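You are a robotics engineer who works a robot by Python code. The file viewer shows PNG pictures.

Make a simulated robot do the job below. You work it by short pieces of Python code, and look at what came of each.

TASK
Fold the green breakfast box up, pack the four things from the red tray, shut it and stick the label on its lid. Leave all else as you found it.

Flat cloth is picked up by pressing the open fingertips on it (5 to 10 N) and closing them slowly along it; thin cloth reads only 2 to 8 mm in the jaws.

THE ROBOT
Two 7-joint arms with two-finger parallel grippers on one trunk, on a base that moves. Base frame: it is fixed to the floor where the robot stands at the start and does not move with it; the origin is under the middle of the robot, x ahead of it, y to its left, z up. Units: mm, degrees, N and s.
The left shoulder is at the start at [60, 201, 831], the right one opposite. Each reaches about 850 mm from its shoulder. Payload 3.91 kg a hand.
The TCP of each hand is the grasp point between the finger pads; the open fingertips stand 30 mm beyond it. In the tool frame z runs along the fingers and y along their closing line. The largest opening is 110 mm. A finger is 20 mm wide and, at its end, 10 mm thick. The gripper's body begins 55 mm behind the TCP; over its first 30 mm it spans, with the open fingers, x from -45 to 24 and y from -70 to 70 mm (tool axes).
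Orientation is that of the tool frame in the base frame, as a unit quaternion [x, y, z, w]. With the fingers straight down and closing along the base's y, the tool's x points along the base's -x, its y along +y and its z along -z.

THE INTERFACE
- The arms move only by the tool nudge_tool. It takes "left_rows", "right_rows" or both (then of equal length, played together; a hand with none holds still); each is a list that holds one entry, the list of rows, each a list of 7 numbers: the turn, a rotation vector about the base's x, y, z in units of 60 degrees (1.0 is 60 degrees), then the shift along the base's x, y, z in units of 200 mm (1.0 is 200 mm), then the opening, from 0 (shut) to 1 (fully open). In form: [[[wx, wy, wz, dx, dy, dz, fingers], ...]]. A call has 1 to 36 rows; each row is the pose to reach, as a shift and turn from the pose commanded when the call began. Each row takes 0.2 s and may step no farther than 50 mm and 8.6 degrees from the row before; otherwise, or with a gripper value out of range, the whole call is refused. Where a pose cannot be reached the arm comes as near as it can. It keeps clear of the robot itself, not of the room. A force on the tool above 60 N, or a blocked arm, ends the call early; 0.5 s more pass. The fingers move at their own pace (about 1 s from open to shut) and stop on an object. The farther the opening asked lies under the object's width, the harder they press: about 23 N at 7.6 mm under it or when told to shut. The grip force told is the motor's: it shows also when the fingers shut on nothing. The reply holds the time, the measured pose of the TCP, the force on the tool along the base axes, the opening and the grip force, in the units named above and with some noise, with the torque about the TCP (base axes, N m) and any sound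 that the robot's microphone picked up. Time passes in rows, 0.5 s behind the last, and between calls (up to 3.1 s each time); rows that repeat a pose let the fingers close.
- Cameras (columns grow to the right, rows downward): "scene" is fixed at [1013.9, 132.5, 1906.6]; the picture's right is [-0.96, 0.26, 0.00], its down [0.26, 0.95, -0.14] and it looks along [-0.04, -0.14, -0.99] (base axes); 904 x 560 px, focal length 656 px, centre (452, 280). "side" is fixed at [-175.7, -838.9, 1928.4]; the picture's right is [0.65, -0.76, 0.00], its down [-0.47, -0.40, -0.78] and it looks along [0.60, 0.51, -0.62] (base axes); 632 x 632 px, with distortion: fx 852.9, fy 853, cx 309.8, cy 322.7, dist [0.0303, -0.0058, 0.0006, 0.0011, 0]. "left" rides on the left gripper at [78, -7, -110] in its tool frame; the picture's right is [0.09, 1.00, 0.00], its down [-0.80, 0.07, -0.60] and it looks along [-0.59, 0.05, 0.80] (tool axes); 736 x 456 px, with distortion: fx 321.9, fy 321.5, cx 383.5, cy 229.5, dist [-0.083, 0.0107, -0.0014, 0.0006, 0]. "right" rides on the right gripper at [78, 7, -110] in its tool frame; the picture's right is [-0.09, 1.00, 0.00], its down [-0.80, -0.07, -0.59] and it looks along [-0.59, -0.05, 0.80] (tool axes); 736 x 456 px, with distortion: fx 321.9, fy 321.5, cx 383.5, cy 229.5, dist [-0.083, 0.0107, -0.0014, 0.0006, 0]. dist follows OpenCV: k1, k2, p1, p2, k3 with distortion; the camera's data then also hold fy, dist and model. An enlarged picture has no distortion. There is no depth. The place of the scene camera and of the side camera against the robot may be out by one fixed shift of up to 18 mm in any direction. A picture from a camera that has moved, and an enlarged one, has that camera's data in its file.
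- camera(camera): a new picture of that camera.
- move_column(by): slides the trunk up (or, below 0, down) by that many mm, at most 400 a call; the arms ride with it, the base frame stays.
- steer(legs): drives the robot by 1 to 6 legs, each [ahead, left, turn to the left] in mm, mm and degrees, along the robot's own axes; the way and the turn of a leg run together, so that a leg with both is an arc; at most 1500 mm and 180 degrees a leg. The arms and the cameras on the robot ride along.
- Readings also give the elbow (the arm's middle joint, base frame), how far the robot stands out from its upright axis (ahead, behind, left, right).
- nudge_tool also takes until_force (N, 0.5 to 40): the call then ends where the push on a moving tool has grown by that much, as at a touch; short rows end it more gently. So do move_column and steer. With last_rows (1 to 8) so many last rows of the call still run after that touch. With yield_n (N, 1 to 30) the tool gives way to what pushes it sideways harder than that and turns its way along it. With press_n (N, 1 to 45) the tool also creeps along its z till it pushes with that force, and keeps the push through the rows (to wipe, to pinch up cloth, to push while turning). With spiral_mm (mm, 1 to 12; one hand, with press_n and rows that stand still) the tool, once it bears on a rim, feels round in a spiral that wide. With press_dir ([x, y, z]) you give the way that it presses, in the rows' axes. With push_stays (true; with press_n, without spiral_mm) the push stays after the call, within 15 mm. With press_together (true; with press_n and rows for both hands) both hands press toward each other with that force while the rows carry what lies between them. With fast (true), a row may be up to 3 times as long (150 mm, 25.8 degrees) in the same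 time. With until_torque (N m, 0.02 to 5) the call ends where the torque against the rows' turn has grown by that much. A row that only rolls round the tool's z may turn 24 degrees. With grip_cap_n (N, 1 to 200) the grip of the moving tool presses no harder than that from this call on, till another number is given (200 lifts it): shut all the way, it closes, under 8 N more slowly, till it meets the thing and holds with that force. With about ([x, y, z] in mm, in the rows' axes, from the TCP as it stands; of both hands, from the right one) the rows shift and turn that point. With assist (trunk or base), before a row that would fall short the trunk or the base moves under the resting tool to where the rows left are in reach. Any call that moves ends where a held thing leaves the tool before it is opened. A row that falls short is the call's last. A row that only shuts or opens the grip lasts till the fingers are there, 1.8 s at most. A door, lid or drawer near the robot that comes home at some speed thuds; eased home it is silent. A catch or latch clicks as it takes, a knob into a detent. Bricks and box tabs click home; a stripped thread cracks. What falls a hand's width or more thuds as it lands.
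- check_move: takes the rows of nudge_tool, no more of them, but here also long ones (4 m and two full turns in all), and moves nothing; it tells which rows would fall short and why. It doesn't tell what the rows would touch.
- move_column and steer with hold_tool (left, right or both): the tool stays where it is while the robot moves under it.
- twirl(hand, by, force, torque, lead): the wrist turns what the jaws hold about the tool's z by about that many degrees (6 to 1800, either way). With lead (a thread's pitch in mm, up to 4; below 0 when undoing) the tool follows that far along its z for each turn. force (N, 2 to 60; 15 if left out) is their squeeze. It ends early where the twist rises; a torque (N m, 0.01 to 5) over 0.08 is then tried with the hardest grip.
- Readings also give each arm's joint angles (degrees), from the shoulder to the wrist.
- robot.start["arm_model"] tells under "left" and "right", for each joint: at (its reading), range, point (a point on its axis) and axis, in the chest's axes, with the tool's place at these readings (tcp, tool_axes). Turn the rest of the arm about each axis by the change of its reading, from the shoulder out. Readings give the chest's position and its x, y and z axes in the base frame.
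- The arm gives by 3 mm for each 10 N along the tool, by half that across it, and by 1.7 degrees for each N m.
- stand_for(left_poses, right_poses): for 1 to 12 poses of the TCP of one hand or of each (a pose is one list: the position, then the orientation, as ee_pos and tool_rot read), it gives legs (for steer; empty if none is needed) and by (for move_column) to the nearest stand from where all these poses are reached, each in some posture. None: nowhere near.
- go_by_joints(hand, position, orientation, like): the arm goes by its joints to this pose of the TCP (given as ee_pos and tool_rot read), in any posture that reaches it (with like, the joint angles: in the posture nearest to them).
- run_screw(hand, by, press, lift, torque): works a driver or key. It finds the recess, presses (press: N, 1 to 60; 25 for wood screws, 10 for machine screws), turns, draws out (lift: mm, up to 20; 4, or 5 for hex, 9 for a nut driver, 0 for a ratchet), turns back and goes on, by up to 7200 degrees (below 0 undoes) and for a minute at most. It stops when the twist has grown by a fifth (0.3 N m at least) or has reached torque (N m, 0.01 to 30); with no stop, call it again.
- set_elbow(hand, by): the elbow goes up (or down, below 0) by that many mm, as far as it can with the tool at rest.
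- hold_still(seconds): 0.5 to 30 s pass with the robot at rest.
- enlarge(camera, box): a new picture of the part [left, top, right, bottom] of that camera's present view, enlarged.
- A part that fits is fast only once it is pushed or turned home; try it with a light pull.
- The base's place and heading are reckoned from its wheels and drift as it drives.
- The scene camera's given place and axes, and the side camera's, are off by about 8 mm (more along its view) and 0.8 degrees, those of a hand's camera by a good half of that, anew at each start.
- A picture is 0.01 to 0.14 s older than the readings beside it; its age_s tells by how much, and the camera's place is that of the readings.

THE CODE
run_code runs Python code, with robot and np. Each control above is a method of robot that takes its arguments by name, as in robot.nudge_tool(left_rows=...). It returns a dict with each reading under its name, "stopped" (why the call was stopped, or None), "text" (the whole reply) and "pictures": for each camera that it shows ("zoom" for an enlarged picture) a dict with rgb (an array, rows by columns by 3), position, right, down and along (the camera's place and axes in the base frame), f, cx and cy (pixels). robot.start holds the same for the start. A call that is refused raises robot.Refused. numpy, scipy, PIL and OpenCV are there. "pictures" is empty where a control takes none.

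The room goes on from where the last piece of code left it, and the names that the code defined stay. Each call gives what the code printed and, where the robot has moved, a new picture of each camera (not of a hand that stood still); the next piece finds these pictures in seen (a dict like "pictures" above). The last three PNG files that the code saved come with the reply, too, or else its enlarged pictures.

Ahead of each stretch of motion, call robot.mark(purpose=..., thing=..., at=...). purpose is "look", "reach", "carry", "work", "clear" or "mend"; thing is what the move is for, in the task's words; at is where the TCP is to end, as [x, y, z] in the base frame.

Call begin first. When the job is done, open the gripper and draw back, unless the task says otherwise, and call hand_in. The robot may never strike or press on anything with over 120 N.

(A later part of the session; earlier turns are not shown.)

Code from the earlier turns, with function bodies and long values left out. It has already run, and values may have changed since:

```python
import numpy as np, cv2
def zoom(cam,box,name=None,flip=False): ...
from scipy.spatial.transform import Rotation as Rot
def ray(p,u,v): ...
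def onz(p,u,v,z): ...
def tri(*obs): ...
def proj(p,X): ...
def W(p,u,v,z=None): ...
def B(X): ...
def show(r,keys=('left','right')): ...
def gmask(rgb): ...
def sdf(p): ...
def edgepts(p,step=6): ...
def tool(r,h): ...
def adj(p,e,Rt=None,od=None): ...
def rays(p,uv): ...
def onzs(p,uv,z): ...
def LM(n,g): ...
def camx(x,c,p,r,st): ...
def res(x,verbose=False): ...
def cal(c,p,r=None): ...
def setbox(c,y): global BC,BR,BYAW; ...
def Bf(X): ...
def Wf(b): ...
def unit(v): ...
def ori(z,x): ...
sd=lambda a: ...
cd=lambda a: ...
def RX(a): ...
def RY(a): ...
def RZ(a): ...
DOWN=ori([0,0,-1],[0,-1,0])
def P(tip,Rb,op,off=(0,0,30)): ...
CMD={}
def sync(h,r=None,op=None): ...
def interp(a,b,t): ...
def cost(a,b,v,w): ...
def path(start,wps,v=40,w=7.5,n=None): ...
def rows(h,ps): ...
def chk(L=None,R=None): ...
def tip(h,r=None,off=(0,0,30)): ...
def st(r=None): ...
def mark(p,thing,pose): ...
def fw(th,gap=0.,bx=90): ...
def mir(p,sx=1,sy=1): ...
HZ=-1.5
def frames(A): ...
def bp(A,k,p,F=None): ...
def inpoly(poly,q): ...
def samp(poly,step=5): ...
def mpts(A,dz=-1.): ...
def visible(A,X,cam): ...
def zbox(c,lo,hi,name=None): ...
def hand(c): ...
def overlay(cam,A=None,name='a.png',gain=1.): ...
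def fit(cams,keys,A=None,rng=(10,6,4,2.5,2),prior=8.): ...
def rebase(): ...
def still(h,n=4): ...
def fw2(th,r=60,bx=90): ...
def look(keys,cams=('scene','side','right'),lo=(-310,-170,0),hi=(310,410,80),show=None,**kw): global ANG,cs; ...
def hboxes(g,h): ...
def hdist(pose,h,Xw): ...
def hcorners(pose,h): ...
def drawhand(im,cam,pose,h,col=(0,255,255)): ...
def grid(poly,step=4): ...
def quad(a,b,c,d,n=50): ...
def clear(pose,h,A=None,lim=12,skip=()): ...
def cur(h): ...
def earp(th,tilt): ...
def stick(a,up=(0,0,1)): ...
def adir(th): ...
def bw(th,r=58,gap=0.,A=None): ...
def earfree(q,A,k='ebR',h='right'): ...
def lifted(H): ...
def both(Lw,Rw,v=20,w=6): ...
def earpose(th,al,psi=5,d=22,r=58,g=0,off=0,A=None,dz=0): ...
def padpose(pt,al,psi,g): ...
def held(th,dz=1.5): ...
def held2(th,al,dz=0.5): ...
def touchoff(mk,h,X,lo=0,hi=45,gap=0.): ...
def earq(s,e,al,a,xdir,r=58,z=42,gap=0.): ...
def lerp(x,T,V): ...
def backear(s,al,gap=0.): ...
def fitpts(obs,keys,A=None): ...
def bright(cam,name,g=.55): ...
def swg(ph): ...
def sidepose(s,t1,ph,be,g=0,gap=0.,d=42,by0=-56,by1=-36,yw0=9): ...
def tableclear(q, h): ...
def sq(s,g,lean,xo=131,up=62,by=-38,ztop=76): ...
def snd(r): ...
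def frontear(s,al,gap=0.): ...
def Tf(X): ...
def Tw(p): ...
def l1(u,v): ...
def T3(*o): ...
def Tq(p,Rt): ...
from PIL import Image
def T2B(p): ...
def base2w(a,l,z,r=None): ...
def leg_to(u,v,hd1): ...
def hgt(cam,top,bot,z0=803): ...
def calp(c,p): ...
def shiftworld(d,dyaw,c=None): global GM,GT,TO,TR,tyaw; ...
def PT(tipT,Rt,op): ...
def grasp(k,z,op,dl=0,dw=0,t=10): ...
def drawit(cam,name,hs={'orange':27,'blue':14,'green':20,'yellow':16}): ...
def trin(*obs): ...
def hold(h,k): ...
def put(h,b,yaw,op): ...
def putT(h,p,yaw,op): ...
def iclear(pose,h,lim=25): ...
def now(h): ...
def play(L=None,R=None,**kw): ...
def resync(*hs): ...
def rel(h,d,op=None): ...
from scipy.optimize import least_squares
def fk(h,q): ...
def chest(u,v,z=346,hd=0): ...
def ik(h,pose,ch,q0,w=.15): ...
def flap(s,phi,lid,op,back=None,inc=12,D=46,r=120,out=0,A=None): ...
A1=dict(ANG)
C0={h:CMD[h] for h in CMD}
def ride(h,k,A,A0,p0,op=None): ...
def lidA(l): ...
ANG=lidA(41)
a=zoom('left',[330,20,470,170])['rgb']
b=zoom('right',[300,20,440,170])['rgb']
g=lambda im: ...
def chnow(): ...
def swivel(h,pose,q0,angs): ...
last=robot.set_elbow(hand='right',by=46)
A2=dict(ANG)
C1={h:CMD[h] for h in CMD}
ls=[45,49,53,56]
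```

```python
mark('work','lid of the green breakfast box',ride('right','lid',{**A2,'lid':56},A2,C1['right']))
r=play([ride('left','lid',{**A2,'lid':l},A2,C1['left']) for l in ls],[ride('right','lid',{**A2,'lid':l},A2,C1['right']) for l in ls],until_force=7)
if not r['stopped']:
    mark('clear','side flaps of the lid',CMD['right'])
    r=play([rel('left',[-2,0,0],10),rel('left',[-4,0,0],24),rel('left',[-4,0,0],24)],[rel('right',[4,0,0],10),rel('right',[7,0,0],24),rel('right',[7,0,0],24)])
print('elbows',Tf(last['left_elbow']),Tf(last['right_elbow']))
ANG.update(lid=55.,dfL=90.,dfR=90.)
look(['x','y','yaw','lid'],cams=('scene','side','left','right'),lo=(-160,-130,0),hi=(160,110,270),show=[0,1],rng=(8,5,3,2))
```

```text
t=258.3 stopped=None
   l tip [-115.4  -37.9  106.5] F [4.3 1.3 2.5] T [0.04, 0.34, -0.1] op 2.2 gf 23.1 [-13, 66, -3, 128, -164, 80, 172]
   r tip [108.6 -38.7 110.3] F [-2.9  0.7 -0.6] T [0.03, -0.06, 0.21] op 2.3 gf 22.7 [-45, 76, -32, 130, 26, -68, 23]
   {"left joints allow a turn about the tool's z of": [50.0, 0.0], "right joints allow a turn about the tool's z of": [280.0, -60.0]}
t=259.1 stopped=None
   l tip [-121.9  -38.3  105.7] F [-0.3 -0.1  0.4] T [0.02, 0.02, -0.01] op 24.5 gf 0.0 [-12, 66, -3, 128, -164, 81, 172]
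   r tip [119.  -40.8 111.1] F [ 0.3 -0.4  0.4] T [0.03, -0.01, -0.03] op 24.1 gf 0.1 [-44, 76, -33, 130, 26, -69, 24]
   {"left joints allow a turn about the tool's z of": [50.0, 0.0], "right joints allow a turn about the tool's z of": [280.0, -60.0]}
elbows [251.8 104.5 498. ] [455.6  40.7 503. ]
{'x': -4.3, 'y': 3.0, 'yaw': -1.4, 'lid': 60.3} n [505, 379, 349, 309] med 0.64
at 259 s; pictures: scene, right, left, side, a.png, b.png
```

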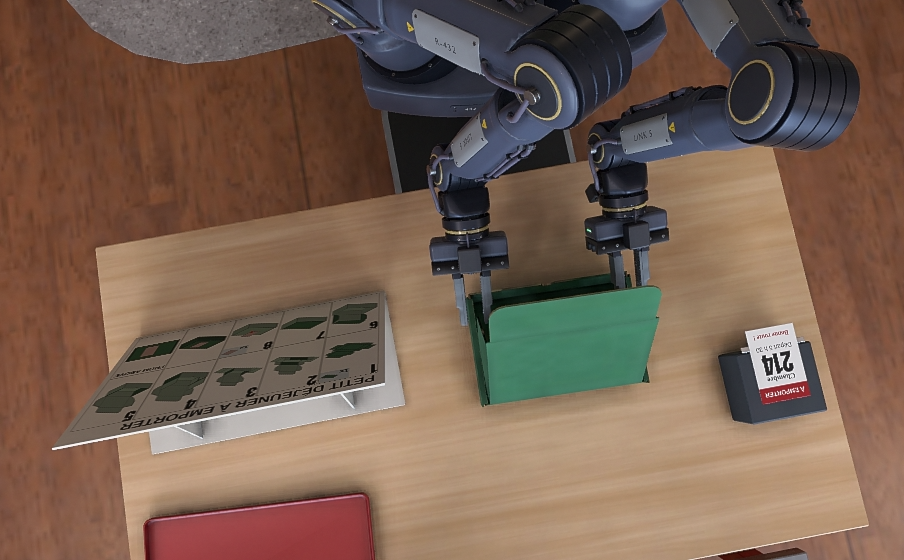

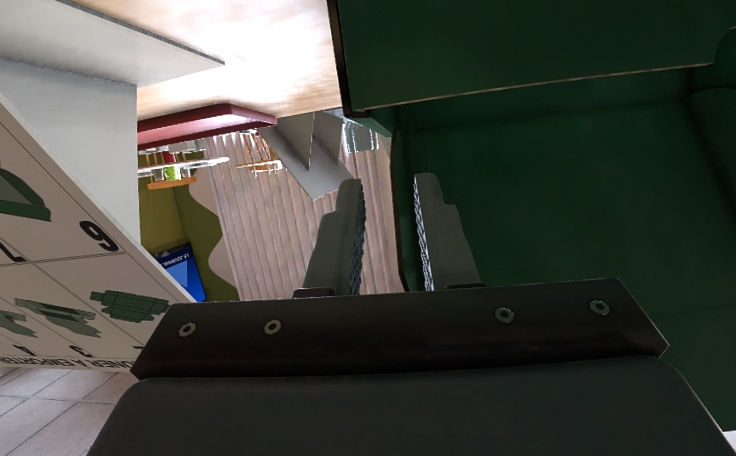

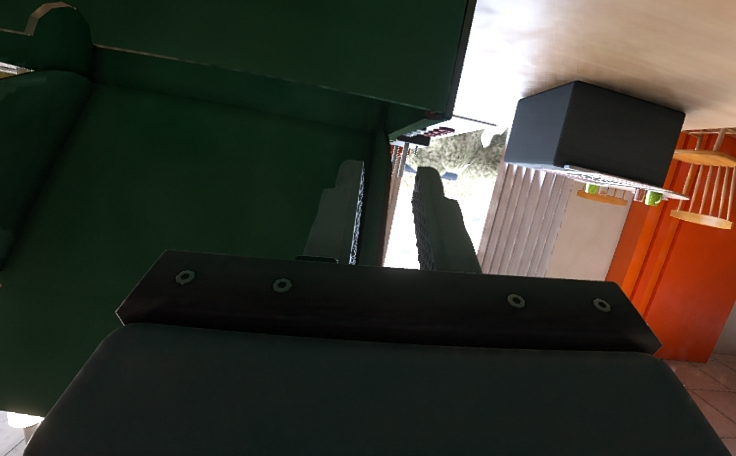

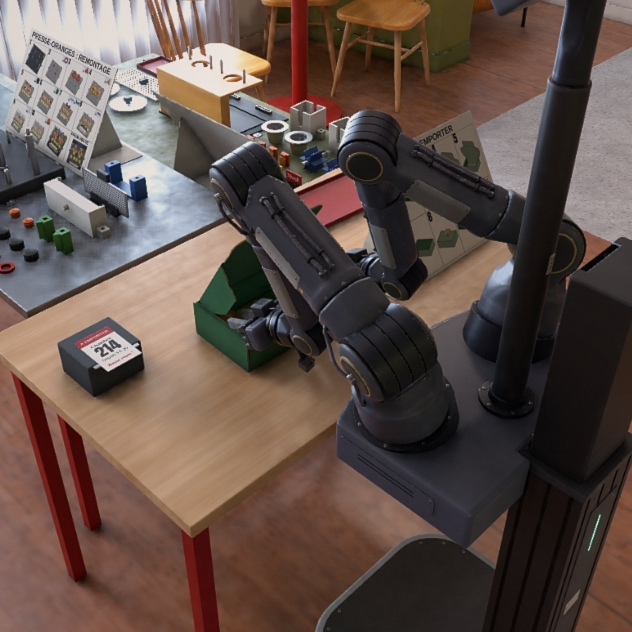

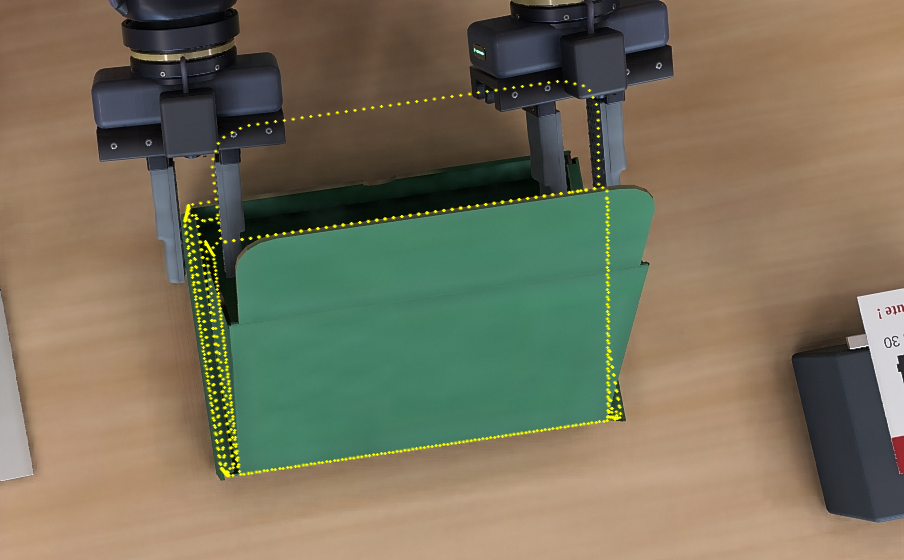

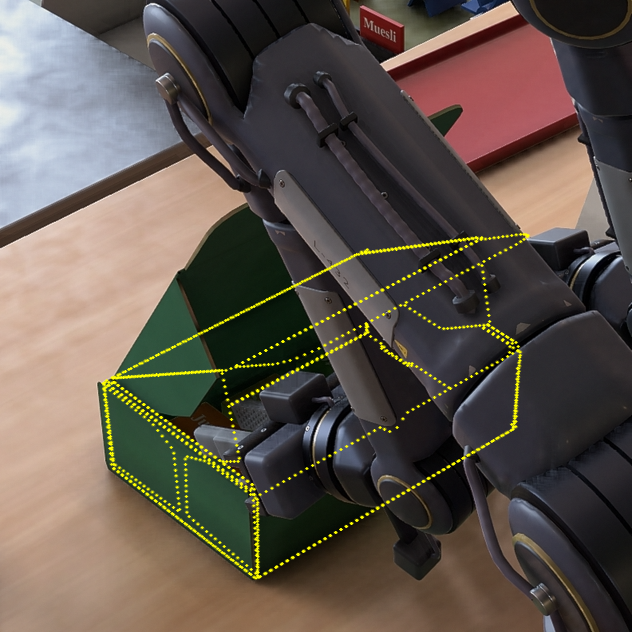

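```python
ANG.update(lid=35.,x=-4.5,y=3.4)
look(['x','y','yaw','lid','dfL','dfR'],cams=('scene','side','left','right'),lo=(-160,-130,0),hi=(160,110,290),show=[0],rng=(8,5,3,2))
p=zbox('side',(-140,-30,50),(-100,100,220)); Image.fromarray((255*(p['rgb']/255.)**.6).astype(np.uint8)).save('/tmp/b.png')
a=zoom('left',[330,80,470,230])['rgb']; b=zoom('right',[320,70,460,220])['rgb']
Image.fromarray(np.hstack([g(a)[:,130:600],g(b)[:,130:600]])).save('/tmp/c.png')
```

```text
{'x': -3.9, 'y': 3.4, 'yaw': -1.2, 'lid': 35.4, 'dfL': 90.1, 'dfR': 87.3} n [654, 441, 423, 384] med 0.55
at 259 s; pictures: a.png, b.png, c.png
```

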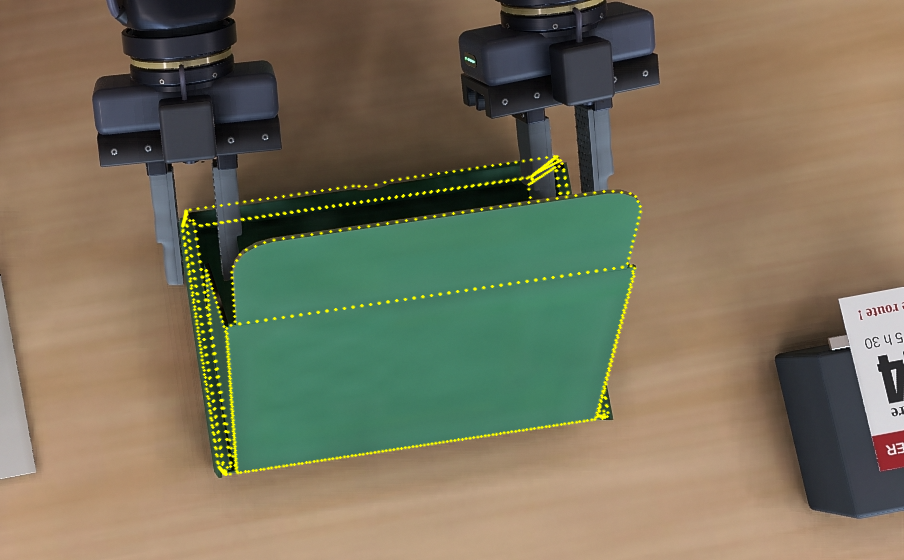

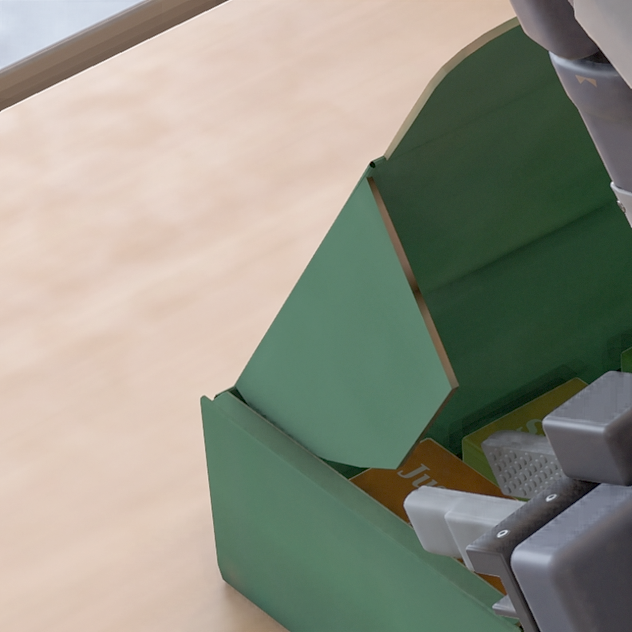

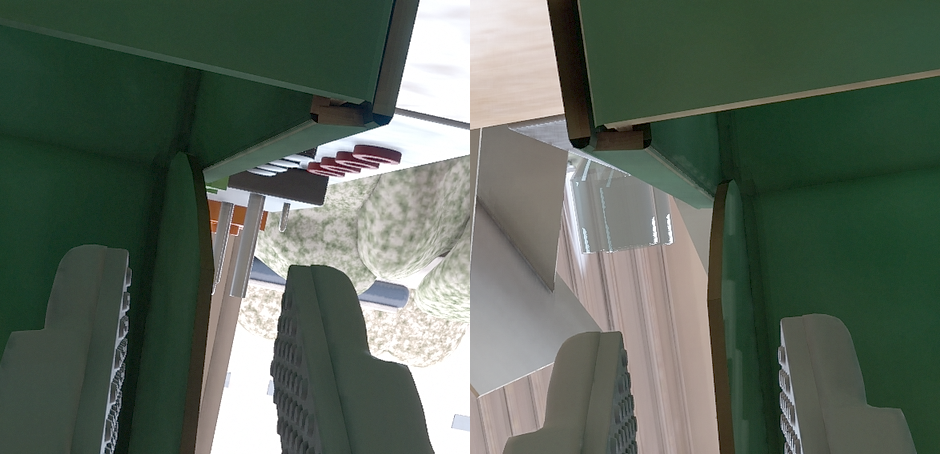

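```python
rebase(); ANG.update(dfL=89.,dfR=89.); print(ANG['back'],ANG['front'],ANG['lid'])
def tuckA(l,th,A=None): return {**(A or ANG),'lid':l,'tuck':th}
def tuckP(l,th,op,out=0,inc=0,d=43,xt=-98,A=None):
    Rp,tp=frames(tuckA(l,th,A))['tuck']; z=np.array([cd(inc),sd(inc),0.]); x=np.array([sd(inc),-cd(inc),0.])
    p=np.array([xt,326.5+d,HZ])-z*out
    return P(Rp@p+tp,Rp@np.c_[x,np.cross(z,x),z],op)
def tipof(A): return bp(A,'tuck',[[0,398]])[0] if False else (lambda F:F[0]@[0,398,HZ]+F[1])(frames(A)['tuck'])
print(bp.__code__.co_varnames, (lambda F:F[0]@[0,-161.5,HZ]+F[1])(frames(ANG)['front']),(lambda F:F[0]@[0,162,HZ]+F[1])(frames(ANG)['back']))
seq=[(35.4,0,50),(35.4,0,0),(38,25,0),(42,50,0),(48,75,0),(56,95,0),(62,101,0),(67,101,0),(72,100,0),(73,97,0),(73,97,50)]
for inc in(0,12):
    q=np.array(last['left_joint angles'],float); ch=chnow()
    for p in path(CMD['left'],[tuckP(35.4,0,30,out=60,inc=inc)],n=8): q,e,pts=ik('left',p,ch,q)
    for l,th,out in seq:
        p=tuckP(l,th,3,out=out,inc=inc); q,e,pts=ik('left',p,ch,q)
        print(inc,l,th,q.round().astype(int),round(e,1),'el',Tf(pts[3]).round(),'wr',Tf(pts[5]).round(),tipof(tuckA(l,th)).round(),clear(p,'left',tuckA(l,th),lim=14,skip=('tuck',)))
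```

```text
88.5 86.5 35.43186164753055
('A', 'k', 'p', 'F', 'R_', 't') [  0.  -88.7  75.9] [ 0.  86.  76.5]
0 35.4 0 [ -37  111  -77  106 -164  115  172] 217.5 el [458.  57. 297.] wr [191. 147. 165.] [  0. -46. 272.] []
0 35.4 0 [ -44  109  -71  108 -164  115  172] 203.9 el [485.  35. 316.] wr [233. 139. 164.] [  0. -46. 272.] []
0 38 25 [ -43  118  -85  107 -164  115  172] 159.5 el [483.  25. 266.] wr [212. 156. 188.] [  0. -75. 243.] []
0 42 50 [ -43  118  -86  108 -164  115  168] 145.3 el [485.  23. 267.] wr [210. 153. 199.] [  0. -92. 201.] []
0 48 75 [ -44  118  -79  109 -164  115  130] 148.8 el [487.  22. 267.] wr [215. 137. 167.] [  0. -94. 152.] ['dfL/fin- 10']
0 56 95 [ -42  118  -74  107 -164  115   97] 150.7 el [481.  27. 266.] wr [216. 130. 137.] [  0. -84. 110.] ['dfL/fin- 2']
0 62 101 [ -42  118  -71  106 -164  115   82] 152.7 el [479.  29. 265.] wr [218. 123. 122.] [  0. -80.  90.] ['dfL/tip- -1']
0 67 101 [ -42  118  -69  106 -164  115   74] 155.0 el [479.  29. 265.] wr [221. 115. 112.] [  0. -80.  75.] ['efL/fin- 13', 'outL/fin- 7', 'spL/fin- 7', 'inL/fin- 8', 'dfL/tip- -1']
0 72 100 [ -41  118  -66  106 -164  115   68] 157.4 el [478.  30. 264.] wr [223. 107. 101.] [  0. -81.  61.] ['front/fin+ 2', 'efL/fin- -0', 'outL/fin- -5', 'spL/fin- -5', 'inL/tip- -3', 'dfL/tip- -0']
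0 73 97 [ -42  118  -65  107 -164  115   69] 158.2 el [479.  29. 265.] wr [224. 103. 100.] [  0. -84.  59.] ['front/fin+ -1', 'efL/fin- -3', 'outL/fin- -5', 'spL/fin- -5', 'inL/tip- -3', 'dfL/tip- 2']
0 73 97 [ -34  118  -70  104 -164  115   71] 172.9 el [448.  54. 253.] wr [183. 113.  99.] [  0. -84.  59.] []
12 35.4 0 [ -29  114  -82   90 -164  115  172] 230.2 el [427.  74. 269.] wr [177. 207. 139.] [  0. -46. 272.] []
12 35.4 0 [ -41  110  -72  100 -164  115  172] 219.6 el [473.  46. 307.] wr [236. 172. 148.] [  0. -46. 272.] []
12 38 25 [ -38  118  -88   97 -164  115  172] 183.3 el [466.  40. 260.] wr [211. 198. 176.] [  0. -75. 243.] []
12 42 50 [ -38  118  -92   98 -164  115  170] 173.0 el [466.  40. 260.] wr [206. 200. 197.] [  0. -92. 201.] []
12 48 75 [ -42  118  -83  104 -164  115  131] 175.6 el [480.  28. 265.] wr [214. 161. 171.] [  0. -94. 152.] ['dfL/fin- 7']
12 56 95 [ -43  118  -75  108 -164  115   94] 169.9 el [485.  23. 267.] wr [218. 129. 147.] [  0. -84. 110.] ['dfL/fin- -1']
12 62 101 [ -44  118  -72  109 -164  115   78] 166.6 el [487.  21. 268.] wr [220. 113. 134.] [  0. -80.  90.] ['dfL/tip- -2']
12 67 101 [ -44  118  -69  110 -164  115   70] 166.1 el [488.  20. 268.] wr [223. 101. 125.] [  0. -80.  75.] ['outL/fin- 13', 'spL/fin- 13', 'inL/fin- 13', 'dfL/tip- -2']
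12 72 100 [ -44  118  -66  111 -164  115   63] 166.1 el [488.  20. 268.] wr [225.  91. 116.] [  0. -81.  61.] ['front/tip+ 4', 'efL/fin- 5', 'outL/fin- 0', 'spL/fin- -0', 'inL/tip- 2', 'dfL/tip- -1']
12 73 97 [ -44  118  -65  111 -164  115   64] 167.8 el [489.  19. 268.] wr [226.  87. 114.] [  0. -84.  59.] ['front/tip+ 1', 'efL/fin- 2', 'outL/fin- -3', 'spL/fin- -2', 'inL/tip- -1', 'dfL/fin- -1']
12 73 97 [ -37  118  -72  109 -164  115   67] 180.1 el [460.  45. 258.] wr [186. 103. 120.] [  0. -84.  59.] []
at 259 s; pictures: none, as the robot has not moved
```

```python
def pitchR(g):   # fingers forward, g degrees below level, closing in the upright plane, camera to the left
    z=np.array([0,cd(g),-sd(g)]); x=np.array([-1.,0,0]); return np.c_[x,np.cross(z,x),z]
print(pitchR(0))
def tpt(A,d,n=0,x=0.):
    Rp,tp=frames(A)['tuck']; return Rp@[x,326.5+d,HZ+n]+tp   # n<0: outer side
def tdir(A): return A['back']+A['lid']+A['tuck']-90
def pinchT(l,th,op,d=42,x=0.):
    A=tuckA(l,th); return P(tpt(A,d,0,x),pitchR(90-tdir(A)),op)
def pushT(l,th,g,op,d=42,x=0.,A=None):
    """upper finger's tip on the flap's outer face; hand g degrees below level"""
    A=tuckA(l,th,A); Rb=pitchR(g); beta=tdir(A)-(90-g); up=np.sign(Rb[2,1])
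    if beta<=90: return P(tpt(A,d,-1.5,x),Rb,op,off=(0,up*op/2,30))
    rr=3.5; return P(tpt(A,d-6.5-rr*np.radians(beta-90),-1.5-rr,x),Rb,op,off=(0,up*(op/2+6.5),30-rr))
def cornerR(z=0,g=38,yw=15): 
    Rb=RZ(yw)@RX(90-g)@DOWN; return P([132,-57,80+z],Rb,0,off=(10,0,30))
Lw=[P([-124,-95,135],BR.T@cur('left')[1],24),P([-85,-115,225],RX(-12)@RY(45)@RX(68)@DOWN,26),P([-20,-85,292],pitchR(52),28),pinchT(35.4,0,28,d=88),pinchT(35.4,0,28)]
Lq=path(CMD['left'],Lw,v=35)
roll=[pinchT(35.4-3*t/68,t,0) for t in np.linspace(0,68,11)[1:]]
push=[pushT(*a) for a in[(36,68,0,20),(42,70,12,40),(48,78,22,50),(54,90,30,55),(59,101,35,55),(65,101,35,55),(70,100,35,55),(75,96,35,55)]]
q=np.array(last['left_joint angles'],float); ch=chnow()
As=[ANG]*len(Lq)+[tuckA(35.4-3*t/68,t) for t in np.linspace(0,68,11)[1:]]+[tuckA(*a) for a in[(36,68),(42,70),(48,78),(54,90),(59,101),(65,101),(70,100),(75,96)]]
for p,A in zip(Lq+roll+push,As):
    q,e,pts=ik('left',p,ch,q); print(q.round().astype(int),round(e,1),'el',Tf(pts[3]).round(),'wr',Tf(pts[5]).round(),clear(p,'left',A,lim=12))
Rw=[P([135,-75,125],RZ(8)@RX(60)@DOWN,10),cornerR(8)]
Rq=path(CMD['right'],Rw,v=25)
for p in Rq: print(clear(p,'right'))
print([clear(cornerR(0),'right',A,lim=15) for A in As[-8:]])
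chk(Lq+roll[1::2]+push[::2],Rq)
```

```text
[[-1.  0.  0.]
 [ 0.  0.  1.]
 [ 0.  1. -0.]]
[ -12   64   -2  134 -164   85  172] 0.0 el [244.  99. 507.] wr [322.   6. 219.] []
[ -14   62   -1  139 -161   87  171] 0.0 el [249.  92. 520.] wr [322. -16. 236.] []
[ -18   59    0  140 -154   83  164] 0.0 el [262.  77. 542.] wr [334. -17. 253.] []
[ -23   56    0  140 -147   80  156] 0.0 el [273.  60. 562.] wr [347. -18. 269.] []
[ -27   53    1  140 -140   77  147] 0.0 el [282.  42. 580.] wr [360. -19. 284.] []
[ -31   50    1  139 -133   74  137] 0.0 el [289.  25. 596.] wr [374. -20. 299.] []
[ -35   48    2  138 -126   72  127] 0.0 el [295.   8. 608.] wr [388. -21. 312.] []
[ -38   46    2  137 -120   71  117] 0.0 el [299.  -6. 618.] wr [402. -23. 324.] []
[ -41   44    2  136 -115   70  106] 0.0 el [299. -20. 627.] wr [412. -23. 337.] []
[ -40   39    2  135 -115   65   96] 0.0 el [280. -34. 639.] wr [410. -16. 355.] []
[ -40   35    2  134 -113   59   84] 0.0 el [263. -47. 648.] wr [408.  -8. 374.] []
[ -40   32    2  132 -110   53   72] 0.0 el [248. -60. 654.] wr [407.   2. 393.] []
[ -39   29    2  130 -104   47   58] 0.0 el [235. -71. 659.] wr [407.  13. 412.] []
[-38  27   3 127 -97  43  42] 0.0 el [224. -78. 661.] wr [408.  25. 432.] []
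[-36  25   5 123 -88  41  25] 0.0 el [216. -82. 662.] wr [411.  39. 451.] []
[-34  25   8 119 -78  41   8] 0.0 el [209. -81. 661.] wr [415.  53. 469.] []
[-31  27  10 113 -69  43  -5] 0.0 el [211. -66. 655.] wr [427.  78. 481.] []
[-29  33  11 107 -67  43 -10] 0.0 el [225. -39. 643.] wr [440. 111. 474.] []
[-28  37   9 105 -71  40  -7] 0.0 el [238. -17. 631.] wr [441. 130. 446.] []
[-32  37   6 110 -86  38   9] 0.0 el [247. -23. 635.] wr [440. 106. 427.] ['tuck/tip- -2']
[ -33   38    5  115 -102   41   26] 0.0 el [254. -21. 634.] wr [439.  84. 406.] ['tuck/fin+ -2']
[ -33   41    6  119 -116   47   40] 0.0 el [262. -13. 628.] wr [439.  65. 382.] ['tuck/tip+ -2']
[ -33   44    6  122 -126   55   51] 0.0 el [275.  -0. 618.] wr [438.  48. 356.] ['tuck/tip+ -2']
[ -34   48    5  124 -134   65   59] 0.0 el [293.  14. 604.] wr [438.  35. 329.] ['tuck/tip+ -2']
[ -34   54    4  125 -139   74   66] 0.0 el [314.  28. 586.] wr [437.  24. 300.] ['tuck/tip- -2']
[ -35   59    2  125 -143   84   71] 0.0 el [337.  42. 564.] wr [437.  18. 270.] ['tuck/fin+ -2']
[ -36   66    0  124 -146   93   75] 0.0 el [359.  54. 539.] wr [437.  14. 239.] ['tuck/fin- -2']
[ -36   72   -2  121 -147  101   79] 0.0 el [379.  63. 511.] wr [437.  15. 208.] ['tuck/fin- -2']
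[ -36   77   -4  118 -149  108   81] 0.0 el [395.  71. 482.] wr [437.  18. 177.] ['tuck/tip- -2']
[ -35   74   -2  121 -147  101   79] 0.0 el [383.  69. 498.] wr [437.   7. 197.] ['tuck/tip+ 0']
[ -34   70    2  125 -144   91   76] 0.0 el [365.  67. 516.] wr [436.  -4. 220.] ['tuck/tip+ 1']
[ -32   67    5  126 -141   82   73] 0.0 el [350.  67. 525.] wr [436.  -6. 235.] ['tuck/tip+ 1']
[ -30   66    7  126 -139   74   70] 0.0 el [337.  70. 528.] wr [437.   2. 241.] ['tuck/tip+ 0']
[ -29   66    7  124 -138   68   68] 0.0 el [329.  73. 528.] wr [437.  11. 242.] ['tuck/tip+ -1']
[ -29   69    7  124 -139   70   70] 0.0 el [338.  80. 512.] wr [437.   6. 226.] ['tuck/tip+ -1']
[ -28   72    6  123 -140   72   71] 0.0 el [345.  86. 498.] wr [437.   3. 212.] ['tuck/tip+ -1']
[ -28   74    6  123 -141   73   73] 0.0 el [351.  91. 484.] wr [436.  -1. 198.] ['front/tip+ 8', 'tuck/tip+ -1']
[]
[]
[]
['outR/tip+ 8', 'spR/tip+ 8', 'inR/tip+ 8']
[['efR/tip+ 5', 'outR/tip+ 0', 'spR/tip+ 0', 'inR/tip+ 1'], ['efR/tip+ 5', 'outR/tip+ 0', 'spR/tip+ 0', 'inR/tip+ 1'], ['efR/tip+ 5', 'outR/tip+ 0', 'spR/tip+ 0', 'inR/tip+ 1', 'dfR/tip+ 9'], ['tuck/fin+ 13', 'efR/tip+ 5', 'outR/tip+ 0', 'spR/tip+ 0', 'inR/tip+ 1', 'dfR/tip+ -2'], ['tuck/fin+ 6', 'efR/tip+ 5', 'outR/tip+ 0', 'spR/tip+ 0', 'inR/tip+ 1', 'dfR/tip+ -2'], ['tuck/fin+ 5', 'efR/tip+ 5', 'outR/tip+ 0', 'spR/tip+ 0', 'inR/tip+ 1', 'dfR/tip+ -1'], ['tuck/fin+ 6', 'efR/tip+ 5', 'outR/tip+ 0', 'spR/tip+ 0', 'inR/tip+ 1', 'dfR/tip+ -2'], ['lid/fin+ 5', 'tuck/fin+ 6', 'efR/tip+ 5', 'outR/tip+ 0', 'spR/tip+ 0', 'inR/tip+ 1', 'dfR/tip+ -1']]
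left hand would fall short: row 18 (row 18: the arm would meet the other arm; short by 28.0 mm and 2.0 degrees; another posture of the arm reaches the last pose; with assist the robot looks for a place from which the rows are in reach)
at 259 s; pictures: scene, side
```

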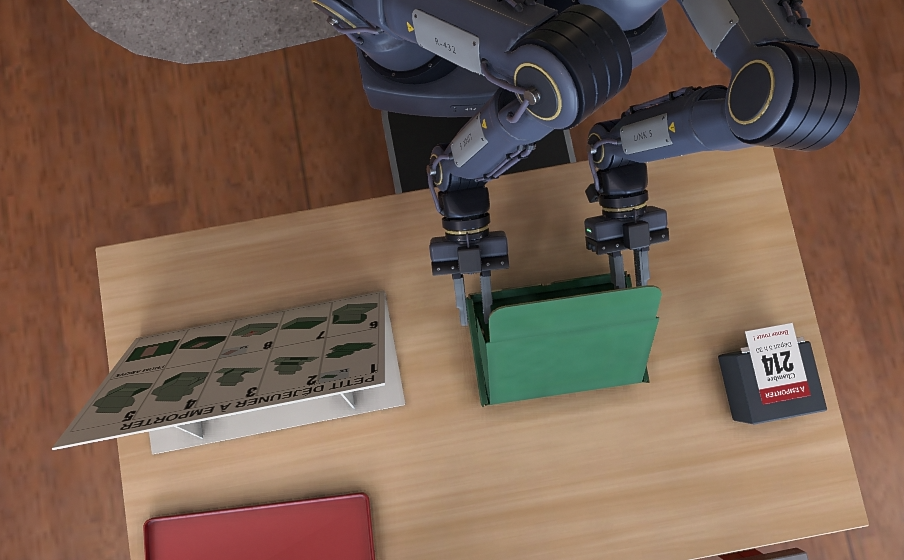

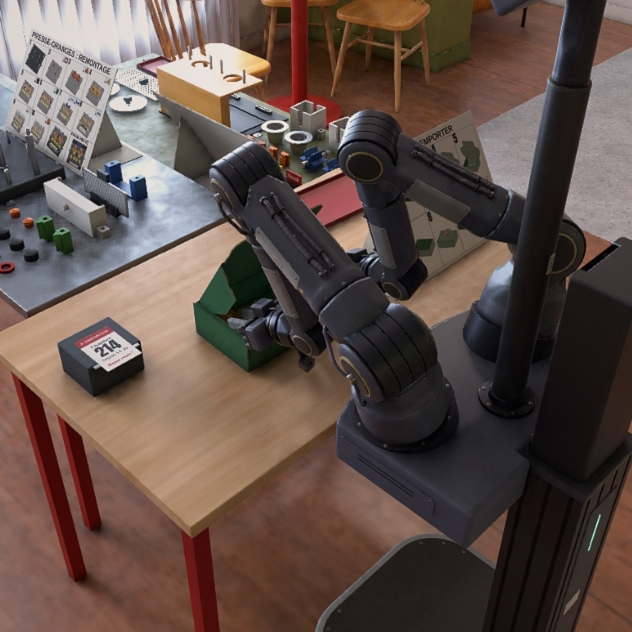

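```python
def cornerR(z=0,g=38,yw=15,op=0): 
    Rb=RZ(yw)@RX(90-g)@DOWN; return P([129,-69,80+z],Rb,op,off=(10,0,30))
Lshort=Lq[1::2]+[Lq[-1]]+roll[1::2]+push[::2]+[push[-1]]
for g_,yw in[(40,30),(40,45),(50,45),(55,30),(35,55)]:
    Rw=[P([140,-80,125],RZ(yw/3)@RX(60)@DOWN,10),cornerR(8,g_,yw)]
    Rq=path(CMD['right'],Rw,n=8,w=20)
    print(g_,yw,clear(cornerR(0,g_,yw),'right',tuckA(75,96),lim=25),clear(cornerR(0,g_,yw),'right',tuckA(59,101),lim=12))
    chk(Lshort,Rq)
```

```text
40 30 ['front/tip+ 12', 'lid/fin+ 12', 'tuck/tip+ 5', 'efR/tip+ 5', 'outR/tip+ 0', 'spR/tip+ 0', 'inR/tip+ 0', 'dfR/tip+ -3'] ['front/tip+ 12', 'tuck/fin+ 9', 'efR/tip+ 5', 'outR/tip+ 0', 'spR/tip+ 0', 'inR/tip+ 0', 'dfR/tip+ -2']
every row is in reach
40 45 ['front/tip+ 11', 'lid/fin+ 14', 'tuck/tip+ 5', 'efR/tip+ 5', 'outR/tip+ 0', 'spR/tip+ 0', 'inR/tip+ 0', 'dfR/tip+ -3'] ['front/tip+ 11', 'tuck/tip+ 10', 'efR/tip+ 5', 'outR/tip+ 0', 'spR/tip+ 0', 'inR/tip+ 0', 'dfR/tip+ -2']
every row is in reach
50 45 ['front/tip+ 12', 'lid/fin+ 9', 'tuck/tip+ 4', 'efR/tip+ 5', 'outR/tip+ 0', 'spR/tip+ 0', 'inR/tip+ 0', 'dfR/tip+ -4'] ['front/tip+ 12', 'tuck/fin+ 7', 'efR/tip+ 5', 'outR/tip+ 0', 'spR/tip+ 0', 'inR/tip+ 0', 'dfR/tip+ -3']
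every row is in reach
55 30 ['front/tip+ 13', 'lid/fin+ 4', 'tuck/fin+ -0', 'efR/tip+ 5', 'outR/tip+ 0', 'spR/tip+ 0', 'inR/tip+ 0', 'dfR/tip+ -6'] ['tuck/fin+ 1', 'efR/tip+ 5', 'outR/tip+ 0', 'spR/tip+ 0', 'inR/tip+ 0', 'dfR/tip+ -5']
every row is in reach
35 55 ['front/tip+ 10', 'lid/fin+ 18', 'tuck/tip+ 4', 'efR/tip+ 5', 'outR/tip+ 0', 'spR/tip+ 0', 'inR/tip+ 1', 'dfR/tip+ -1'] ['front/tip+ 10', 'tuck/tip+ 10', 'efR/tip+ 5', 'outR/tip+ 0', 'spR/tip+ 0', 'inR/tip+ 1', 'dfR/tip- -1']
left hand would fall short: row 9 (row 9: the arm would meet the other arm; short by 20.0 mm and 3.0 degrees; another posture of the arm reaches the last pose; with assist the robot looks for a place from which the rows are in reach)
at 259 s; pictures: scene, side
```

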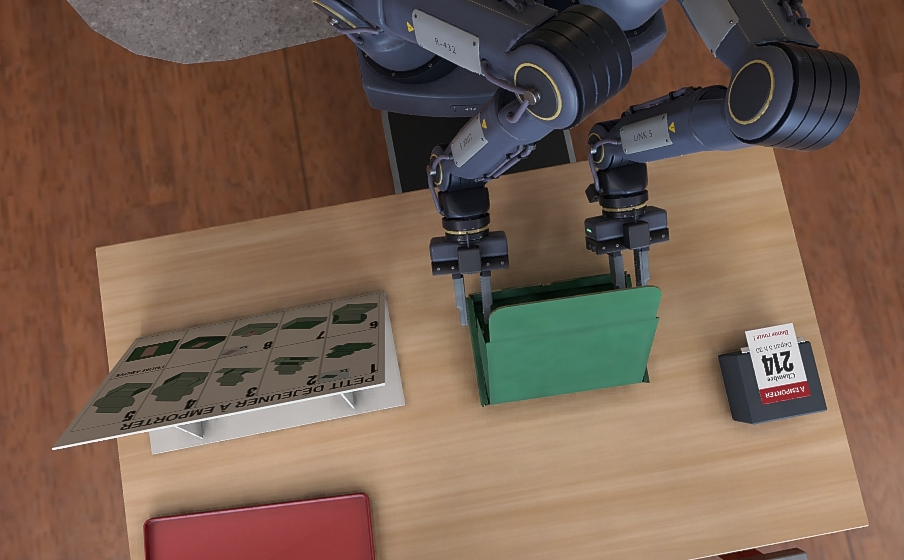

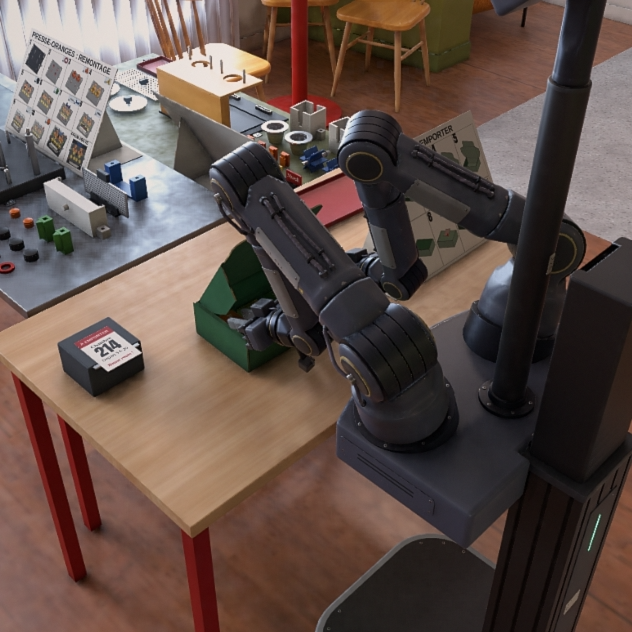

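```python
Rr=BR.T@cur('right')[1]
Rback=P([152,101.5,38],DOWN,90)
Rw=[P([150,-62,125],Rr,30),P([185,-40,165],RX(42)@DOWN,50),P([188,45,165],RX(14)@DOWN,80),P([175,105,115],DOWN,90),P([154,107,70],DOWN,90),P([152,104,45],DOWN,90),Rback]
Lw=[P([-124,-90,135],BR.T@cur('left')[1],24),P([-85,-110,225],RX(-12)@RY(45)@RX(68)@DOWN,26),P([-15,-80,292],pitchR(53),28),pinchT(35.4,0,28,d=86)]
Lq=path(CMD['left'],Lw,v=35); Rq=path(CMD['right'],Rw,v=35,n=len(Lq)); Lq=path(CMD['left'],Lw,v=35,n=len(Rq))
print(len(Lq))
q=np.array(last['right_joint angles'],float)
for a,b in zip(Lq,Rq):
    q,e,pts=ik('right',b,ch,q)
    print(clear(a,'left',lim=15),'|',clear(b,'right',lim=22),Tf(pts[3]).round(),Tf(pts[5]).round())
print([clear(Rback,'right',A,lim=15) for A in As[-8::3]])
chk(Lq+[pinchT(35.4,0,28)]+roll[1::2]+push,Rq)
```

```text
18
[] | ['dfR/tip+ 14'] [464.  44. 507.] [573.  15. 216.]
[] | ['dfR/tip+ 14'] [479.  41. 527.] [586.  15. 235.]
[] | ['dfR/tip+ 13'] [503.  28. 561.] [596.  30. 263.]
[] | ['dfR/tip+ 17'] [529.  12. 590.] [605.  47. 289.]
[] | [] [555.  -5. 613.] [614.  65. 315.]
[] | [] [582. -20. 630.] [623.  84. 339.]
[] | [] [602. -20. 634.] [626. 115. 354.]
[] | ['tuck/rail 15', 'dfR/fin+ 20'] [621. -13. 632.] [628. 150. 366.]
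[] | ['lid/fin+ 19', 'tuck/rail 15', 'dfR/fin+ 18', 'card/fin- 21'] [637.  -2. 626.] [630. 185. 377.]
[] | ['lid/fin+ 17', 'lid/mnt+ 22', 'tuck/fin+ 22', 'tuck/rail 16', 'dfR/fin+ 15', 'card/fin- 17', 'card/rail 14'] [645.  12. 616.] [631. 222. 386.]
[] | ['lid/fin+ 16', 'tuck/rail 21', 'dfR/fin+ 15', 'card/fin- 13', 'card/rail 10'] [649.  28. 603.] [633. 259. 393.]
[] | ['lid/tip+ 18', 'dfR/tip+ 17', 'card/mnt- 11'] [647.  50. 582.] [632. 294. 388.]
[] | ['lid/tip+ 19', 'dfR/tip+ 18', 'card/house 17'] [644.  74. 555.] [629. 329. 376.]
[] | [] [640.  97. 523.] [627. 364. 363.]
[] | [] [636. 114. 491.] [622. 390. 346.]
[] | ['back/tip+ 12', 'lid/tip+ 12', 'lid/cam 20', 'ebR/tip+ 18', 'outR/tip+ 16', 'spR/tip+ 16', 'inR/tip+ 17', 'dfR/tip+ 13', 'dfR/cam 20'] [630. 120. 476.] [611. 391. 324.]
[] | ['back/tip+ 9', 'lid/tip+ 9', 'lid/cam 11', 'tuck/cam 18', 'ebR/tip+ 18', 'outR/tip+ 20', 'spR/tip+ 19', 'inR/tip+ 18', 'dfR/tip+ 15', 'dfR/cam 10'] [624. 125. 462.] [603. 391. 300.]
[] | ['back/fin+ 2', 'lid/fin+ 2', 'lid/cam 9', 'tuck/cam 18', 'ebR/fin+ 17', 'outR/fin+ 19', 'spR/fin+ 15', 'inR/fin+ 15', 'dfR/fin+ 12', 'dfR/cam 8'] [623. 129. 450.] [602. 387. 276.]
[['back/fin+ 2', 'lid/fin+ 2', 'lid/cam 9', 'inR/fin+ 15', 'dfR/fin+ 12', 'dfR/cam 8'], ['back/fin+ 2', 'lid/fin+ 2', 'inR/fin+ 15', 'dfR/fin+ 12'], ['back/fin+ 2', 'lid/fin+ 2', 'inR/fin+ 15', 'dfR/fin+ 12']]
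every row is in reach
at 259 s; pictures: scene, side
```

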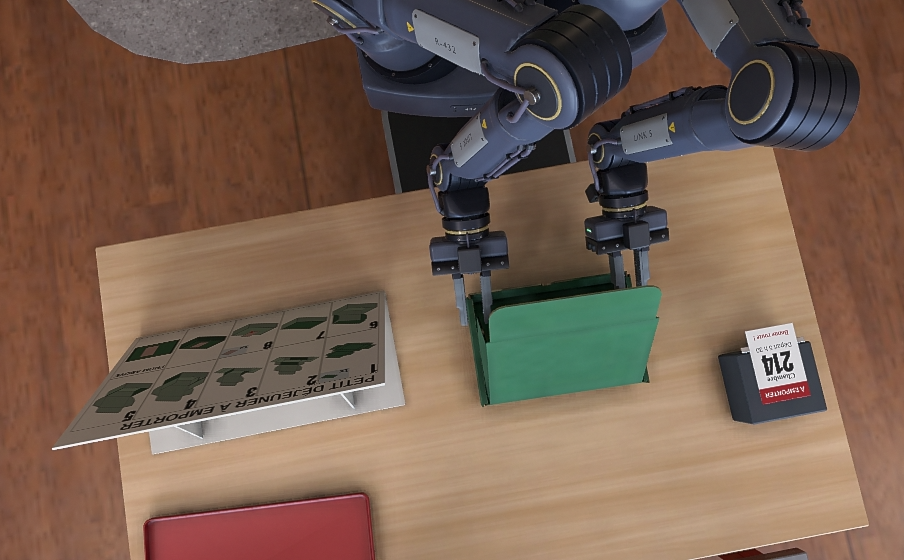

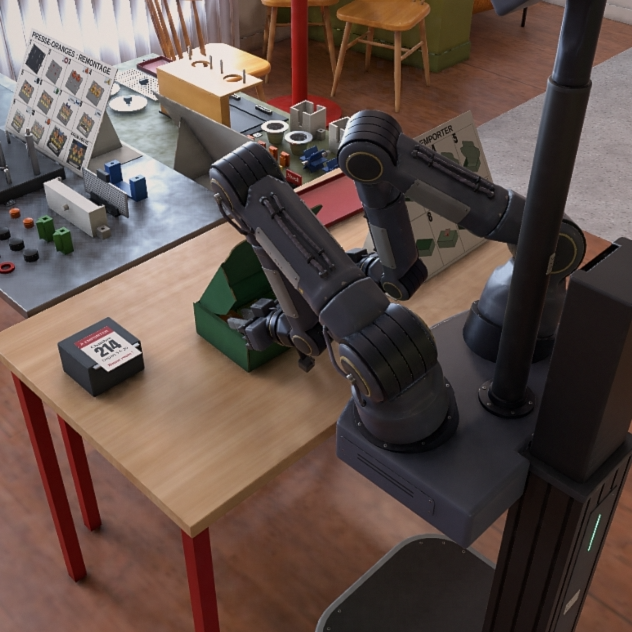

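```python
Rback=P([155,102.5,38],DOWN,92)
Rw=[P([150,-64,128],Rr,26),P([183,-48,195],RX(42)@DOWN,26),P([186,25,225],RX(16)@DOWN,30),P([186,95,190],RX(3)@DOWN,40),P([172,112,110],DOWN,80),P([157,110,52],DOWN,92),P([155,106,40],DOWN,92),Rback]
Rq=path(CMD['right'],Rw,v=35); Lq=path(CMD['left'],Lw,v=35,n=len(Rq)); print(len(Lq),len(Rq))
bad=[(i,clear(a,'left',lim=15),clear(b,'right',lim=19)) for i,(a,b) in enumerate(zip(Lq,Rq))]
for b in bad:
    if b[1] or b[2]: print(b)
txt=robot.check_move(left_rows=rows('left',Lq+[pinchT(35.4,0,28)]+roll[1::3]+push[::2]),right_rows=rows('right',Rq+[Rq[-1]]*8))['text']; print(txt)
if 'every row' in txt and not any('card' in ' '.join(b[2]) for b in bad):
    mark('reach','front flap of the lid',pinchT(35.4,0,28))
    r=play(Lq,Rq)
    print('elbows',Tf(last['left_elbow']),Tf(last['right_elbow']))
    look(['x','y','yaw','lid'],cams=('scene','side','left','right'),lo=(-160,-130,0),hi=(160,110,290),show=[0,2,3],rng=(5,3,2))
```

```text
18 15
(0, [], ['dfR/tip+ 16'])
(1, [], ['dfR/tip+ 18'])
(13, [], ['back/tip+ 13', 'lid/tip+ 13', 'ebR/tip+ 15', 'outR/tip+ 17', 'spR/tip+ 19', 'inR/tip+ 18', 'dfR/tip+ 15', 'dfR/cam 18'])
(14, [], ['back/fin+ 3', 'lid/fin+ 3', 'lid/cam 12', 'ebR/fin+ 16', 'outR/fin+ 17', 'spR/fin+ 14', 'inR/fin+ 14', 'dfR/fin+ 10', 'dfR/cam 11'])
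Traceback (most recent call last):
  File "code131", line 7, in <module>
    txt=robot.check_move(left_rows=rows('left',Lq+[pinchT(35.4,0,28)]+roll[1::3]+push[::2]),right_rows=rows('right',Rq+[Rq[-1]]*8))['text']; print(txt)
        ~~~~~~~~~~~~~~~~^^^^^^^^^^^^^^^^^^^^^^^^^^^^^^^^^^^^^^^^^^^^^^^^^^^^^^^^^^^^^^^^^^^^^^^^^^^^^^^^^^^^^^^^^^^^^^^^^^^^^^^^^^^
Refused: give rows for one hand, or as many for the one as for the other
at 259 s; pictures: none, as the robot has not moved
```

```python
Lq=path(CMD['left'],Lw,v=35); Rq=path(CMD['right'],Rw[:-2],v=35,n=len(Lq)-2)+Rw[-2:]; print(len(Lq),len(Rq))
bad=[(i,clear(a,'left',lim=15),clear(b,'right',lim=19)) for i,(a,b) in enumerate(zip(Lq,Rq))]
for b in bad:
    if b[1] or b[2]: print(b)
ex=[pinchT(35.4,0,28)]+roll[1::3]+push[::2]
txt=robot.check_move(left_rows=rows('left',Lq+ex),right_rows=rows('right',Rq+[Rq[-1]]*len(ex)))['text']; print(txt)
if 'every row' in txt and not any('card' in ' '.join(b[2]) for b in bad):
    mark('reach','front flap of the lid',pinchT(35.4,0,28))
    r=play(Lq,Rq)
    print('elbows',Tf(last['left_elbow']),Tf(last['right_elbow']))
    look(['x','y','yaw','lid'],cams=('scene','side','left','right'),lo=(-160,-130,0),hi=(160,110,290),show=[0,2,3],rng=(5,3,2))
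```

```text
18 18
(0, [], ['dfR/tip+ 15'])
(1, [], ['dfR/tip+ 17'])
(14, [], ['back/tip+ 15', 'lid/tip+ 15', 'ebR/tip+ 17', 'outR/tip+ 16', 'spR/tip+ 19', 'dfR/tip+ 16'])
(15, [], ['back/fin+ 10', 'lid/fin+ 10', 'lid/cam 14', 'ebR/fin+ 18', 'outR/fin+ 19', 'spR/fin+ 19', 'inR/fin+ 18', 'dfR/fin+ 15', 'dfR/cam 13'])
(16, [], ['back/fin+ 6', 'lid/fin+ 6', 'lid/cam 12', 'ebR/fin+ 17', 'outR/fin+ 18', 'spR/fin+ 17', 'inR/fin+ 16', 'dfR/fin+ 13', 'dfR/cam 11'])
(17, [], ['back/fin+ 3', 'lid/fin+ 3', 'lid/cam 12', 'ebR/fin+ 16', 'outR/fin+ 17', 'spR/fin+ 14', 'inR/fin+ 14', 'dfR/fin+ 10', 'dfR/cam 11'])
every row is in reach
t=263.3 stopped=None
   l tip [ -0.5 -55.9 285.2] F [ 0.3 -0.3 -0.8] T [-0.0, 0.03, -0.01] op 28.4 gf 0.0 [-27, 31, 15, 107, -66, 46, -10]
   r tip [153.9 100.4  37.6] F [-0.5  0.1 -0.1] T [-0.01, -0.01, -0.01] op 91.6 gf 0.1 [-11, 74, -24, 54, 4, 55, 4]
   {"left joints allow a turn about the tool's z of": [160.0, -290.0], "right joints allow a turn about the tool's z of": [150.0, -200.0]}
elbows [212.6 -43.8 644.3] [614.  125.7 455.8]
{'x': 0.3, 'y': -0.1, 'yaw': -0.3, 'lid': 35.5} n [424, 746, 560, 117] med 0.73
at 263 s; pictures: scene, right, left, side, a.png, b.png, c.png
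```

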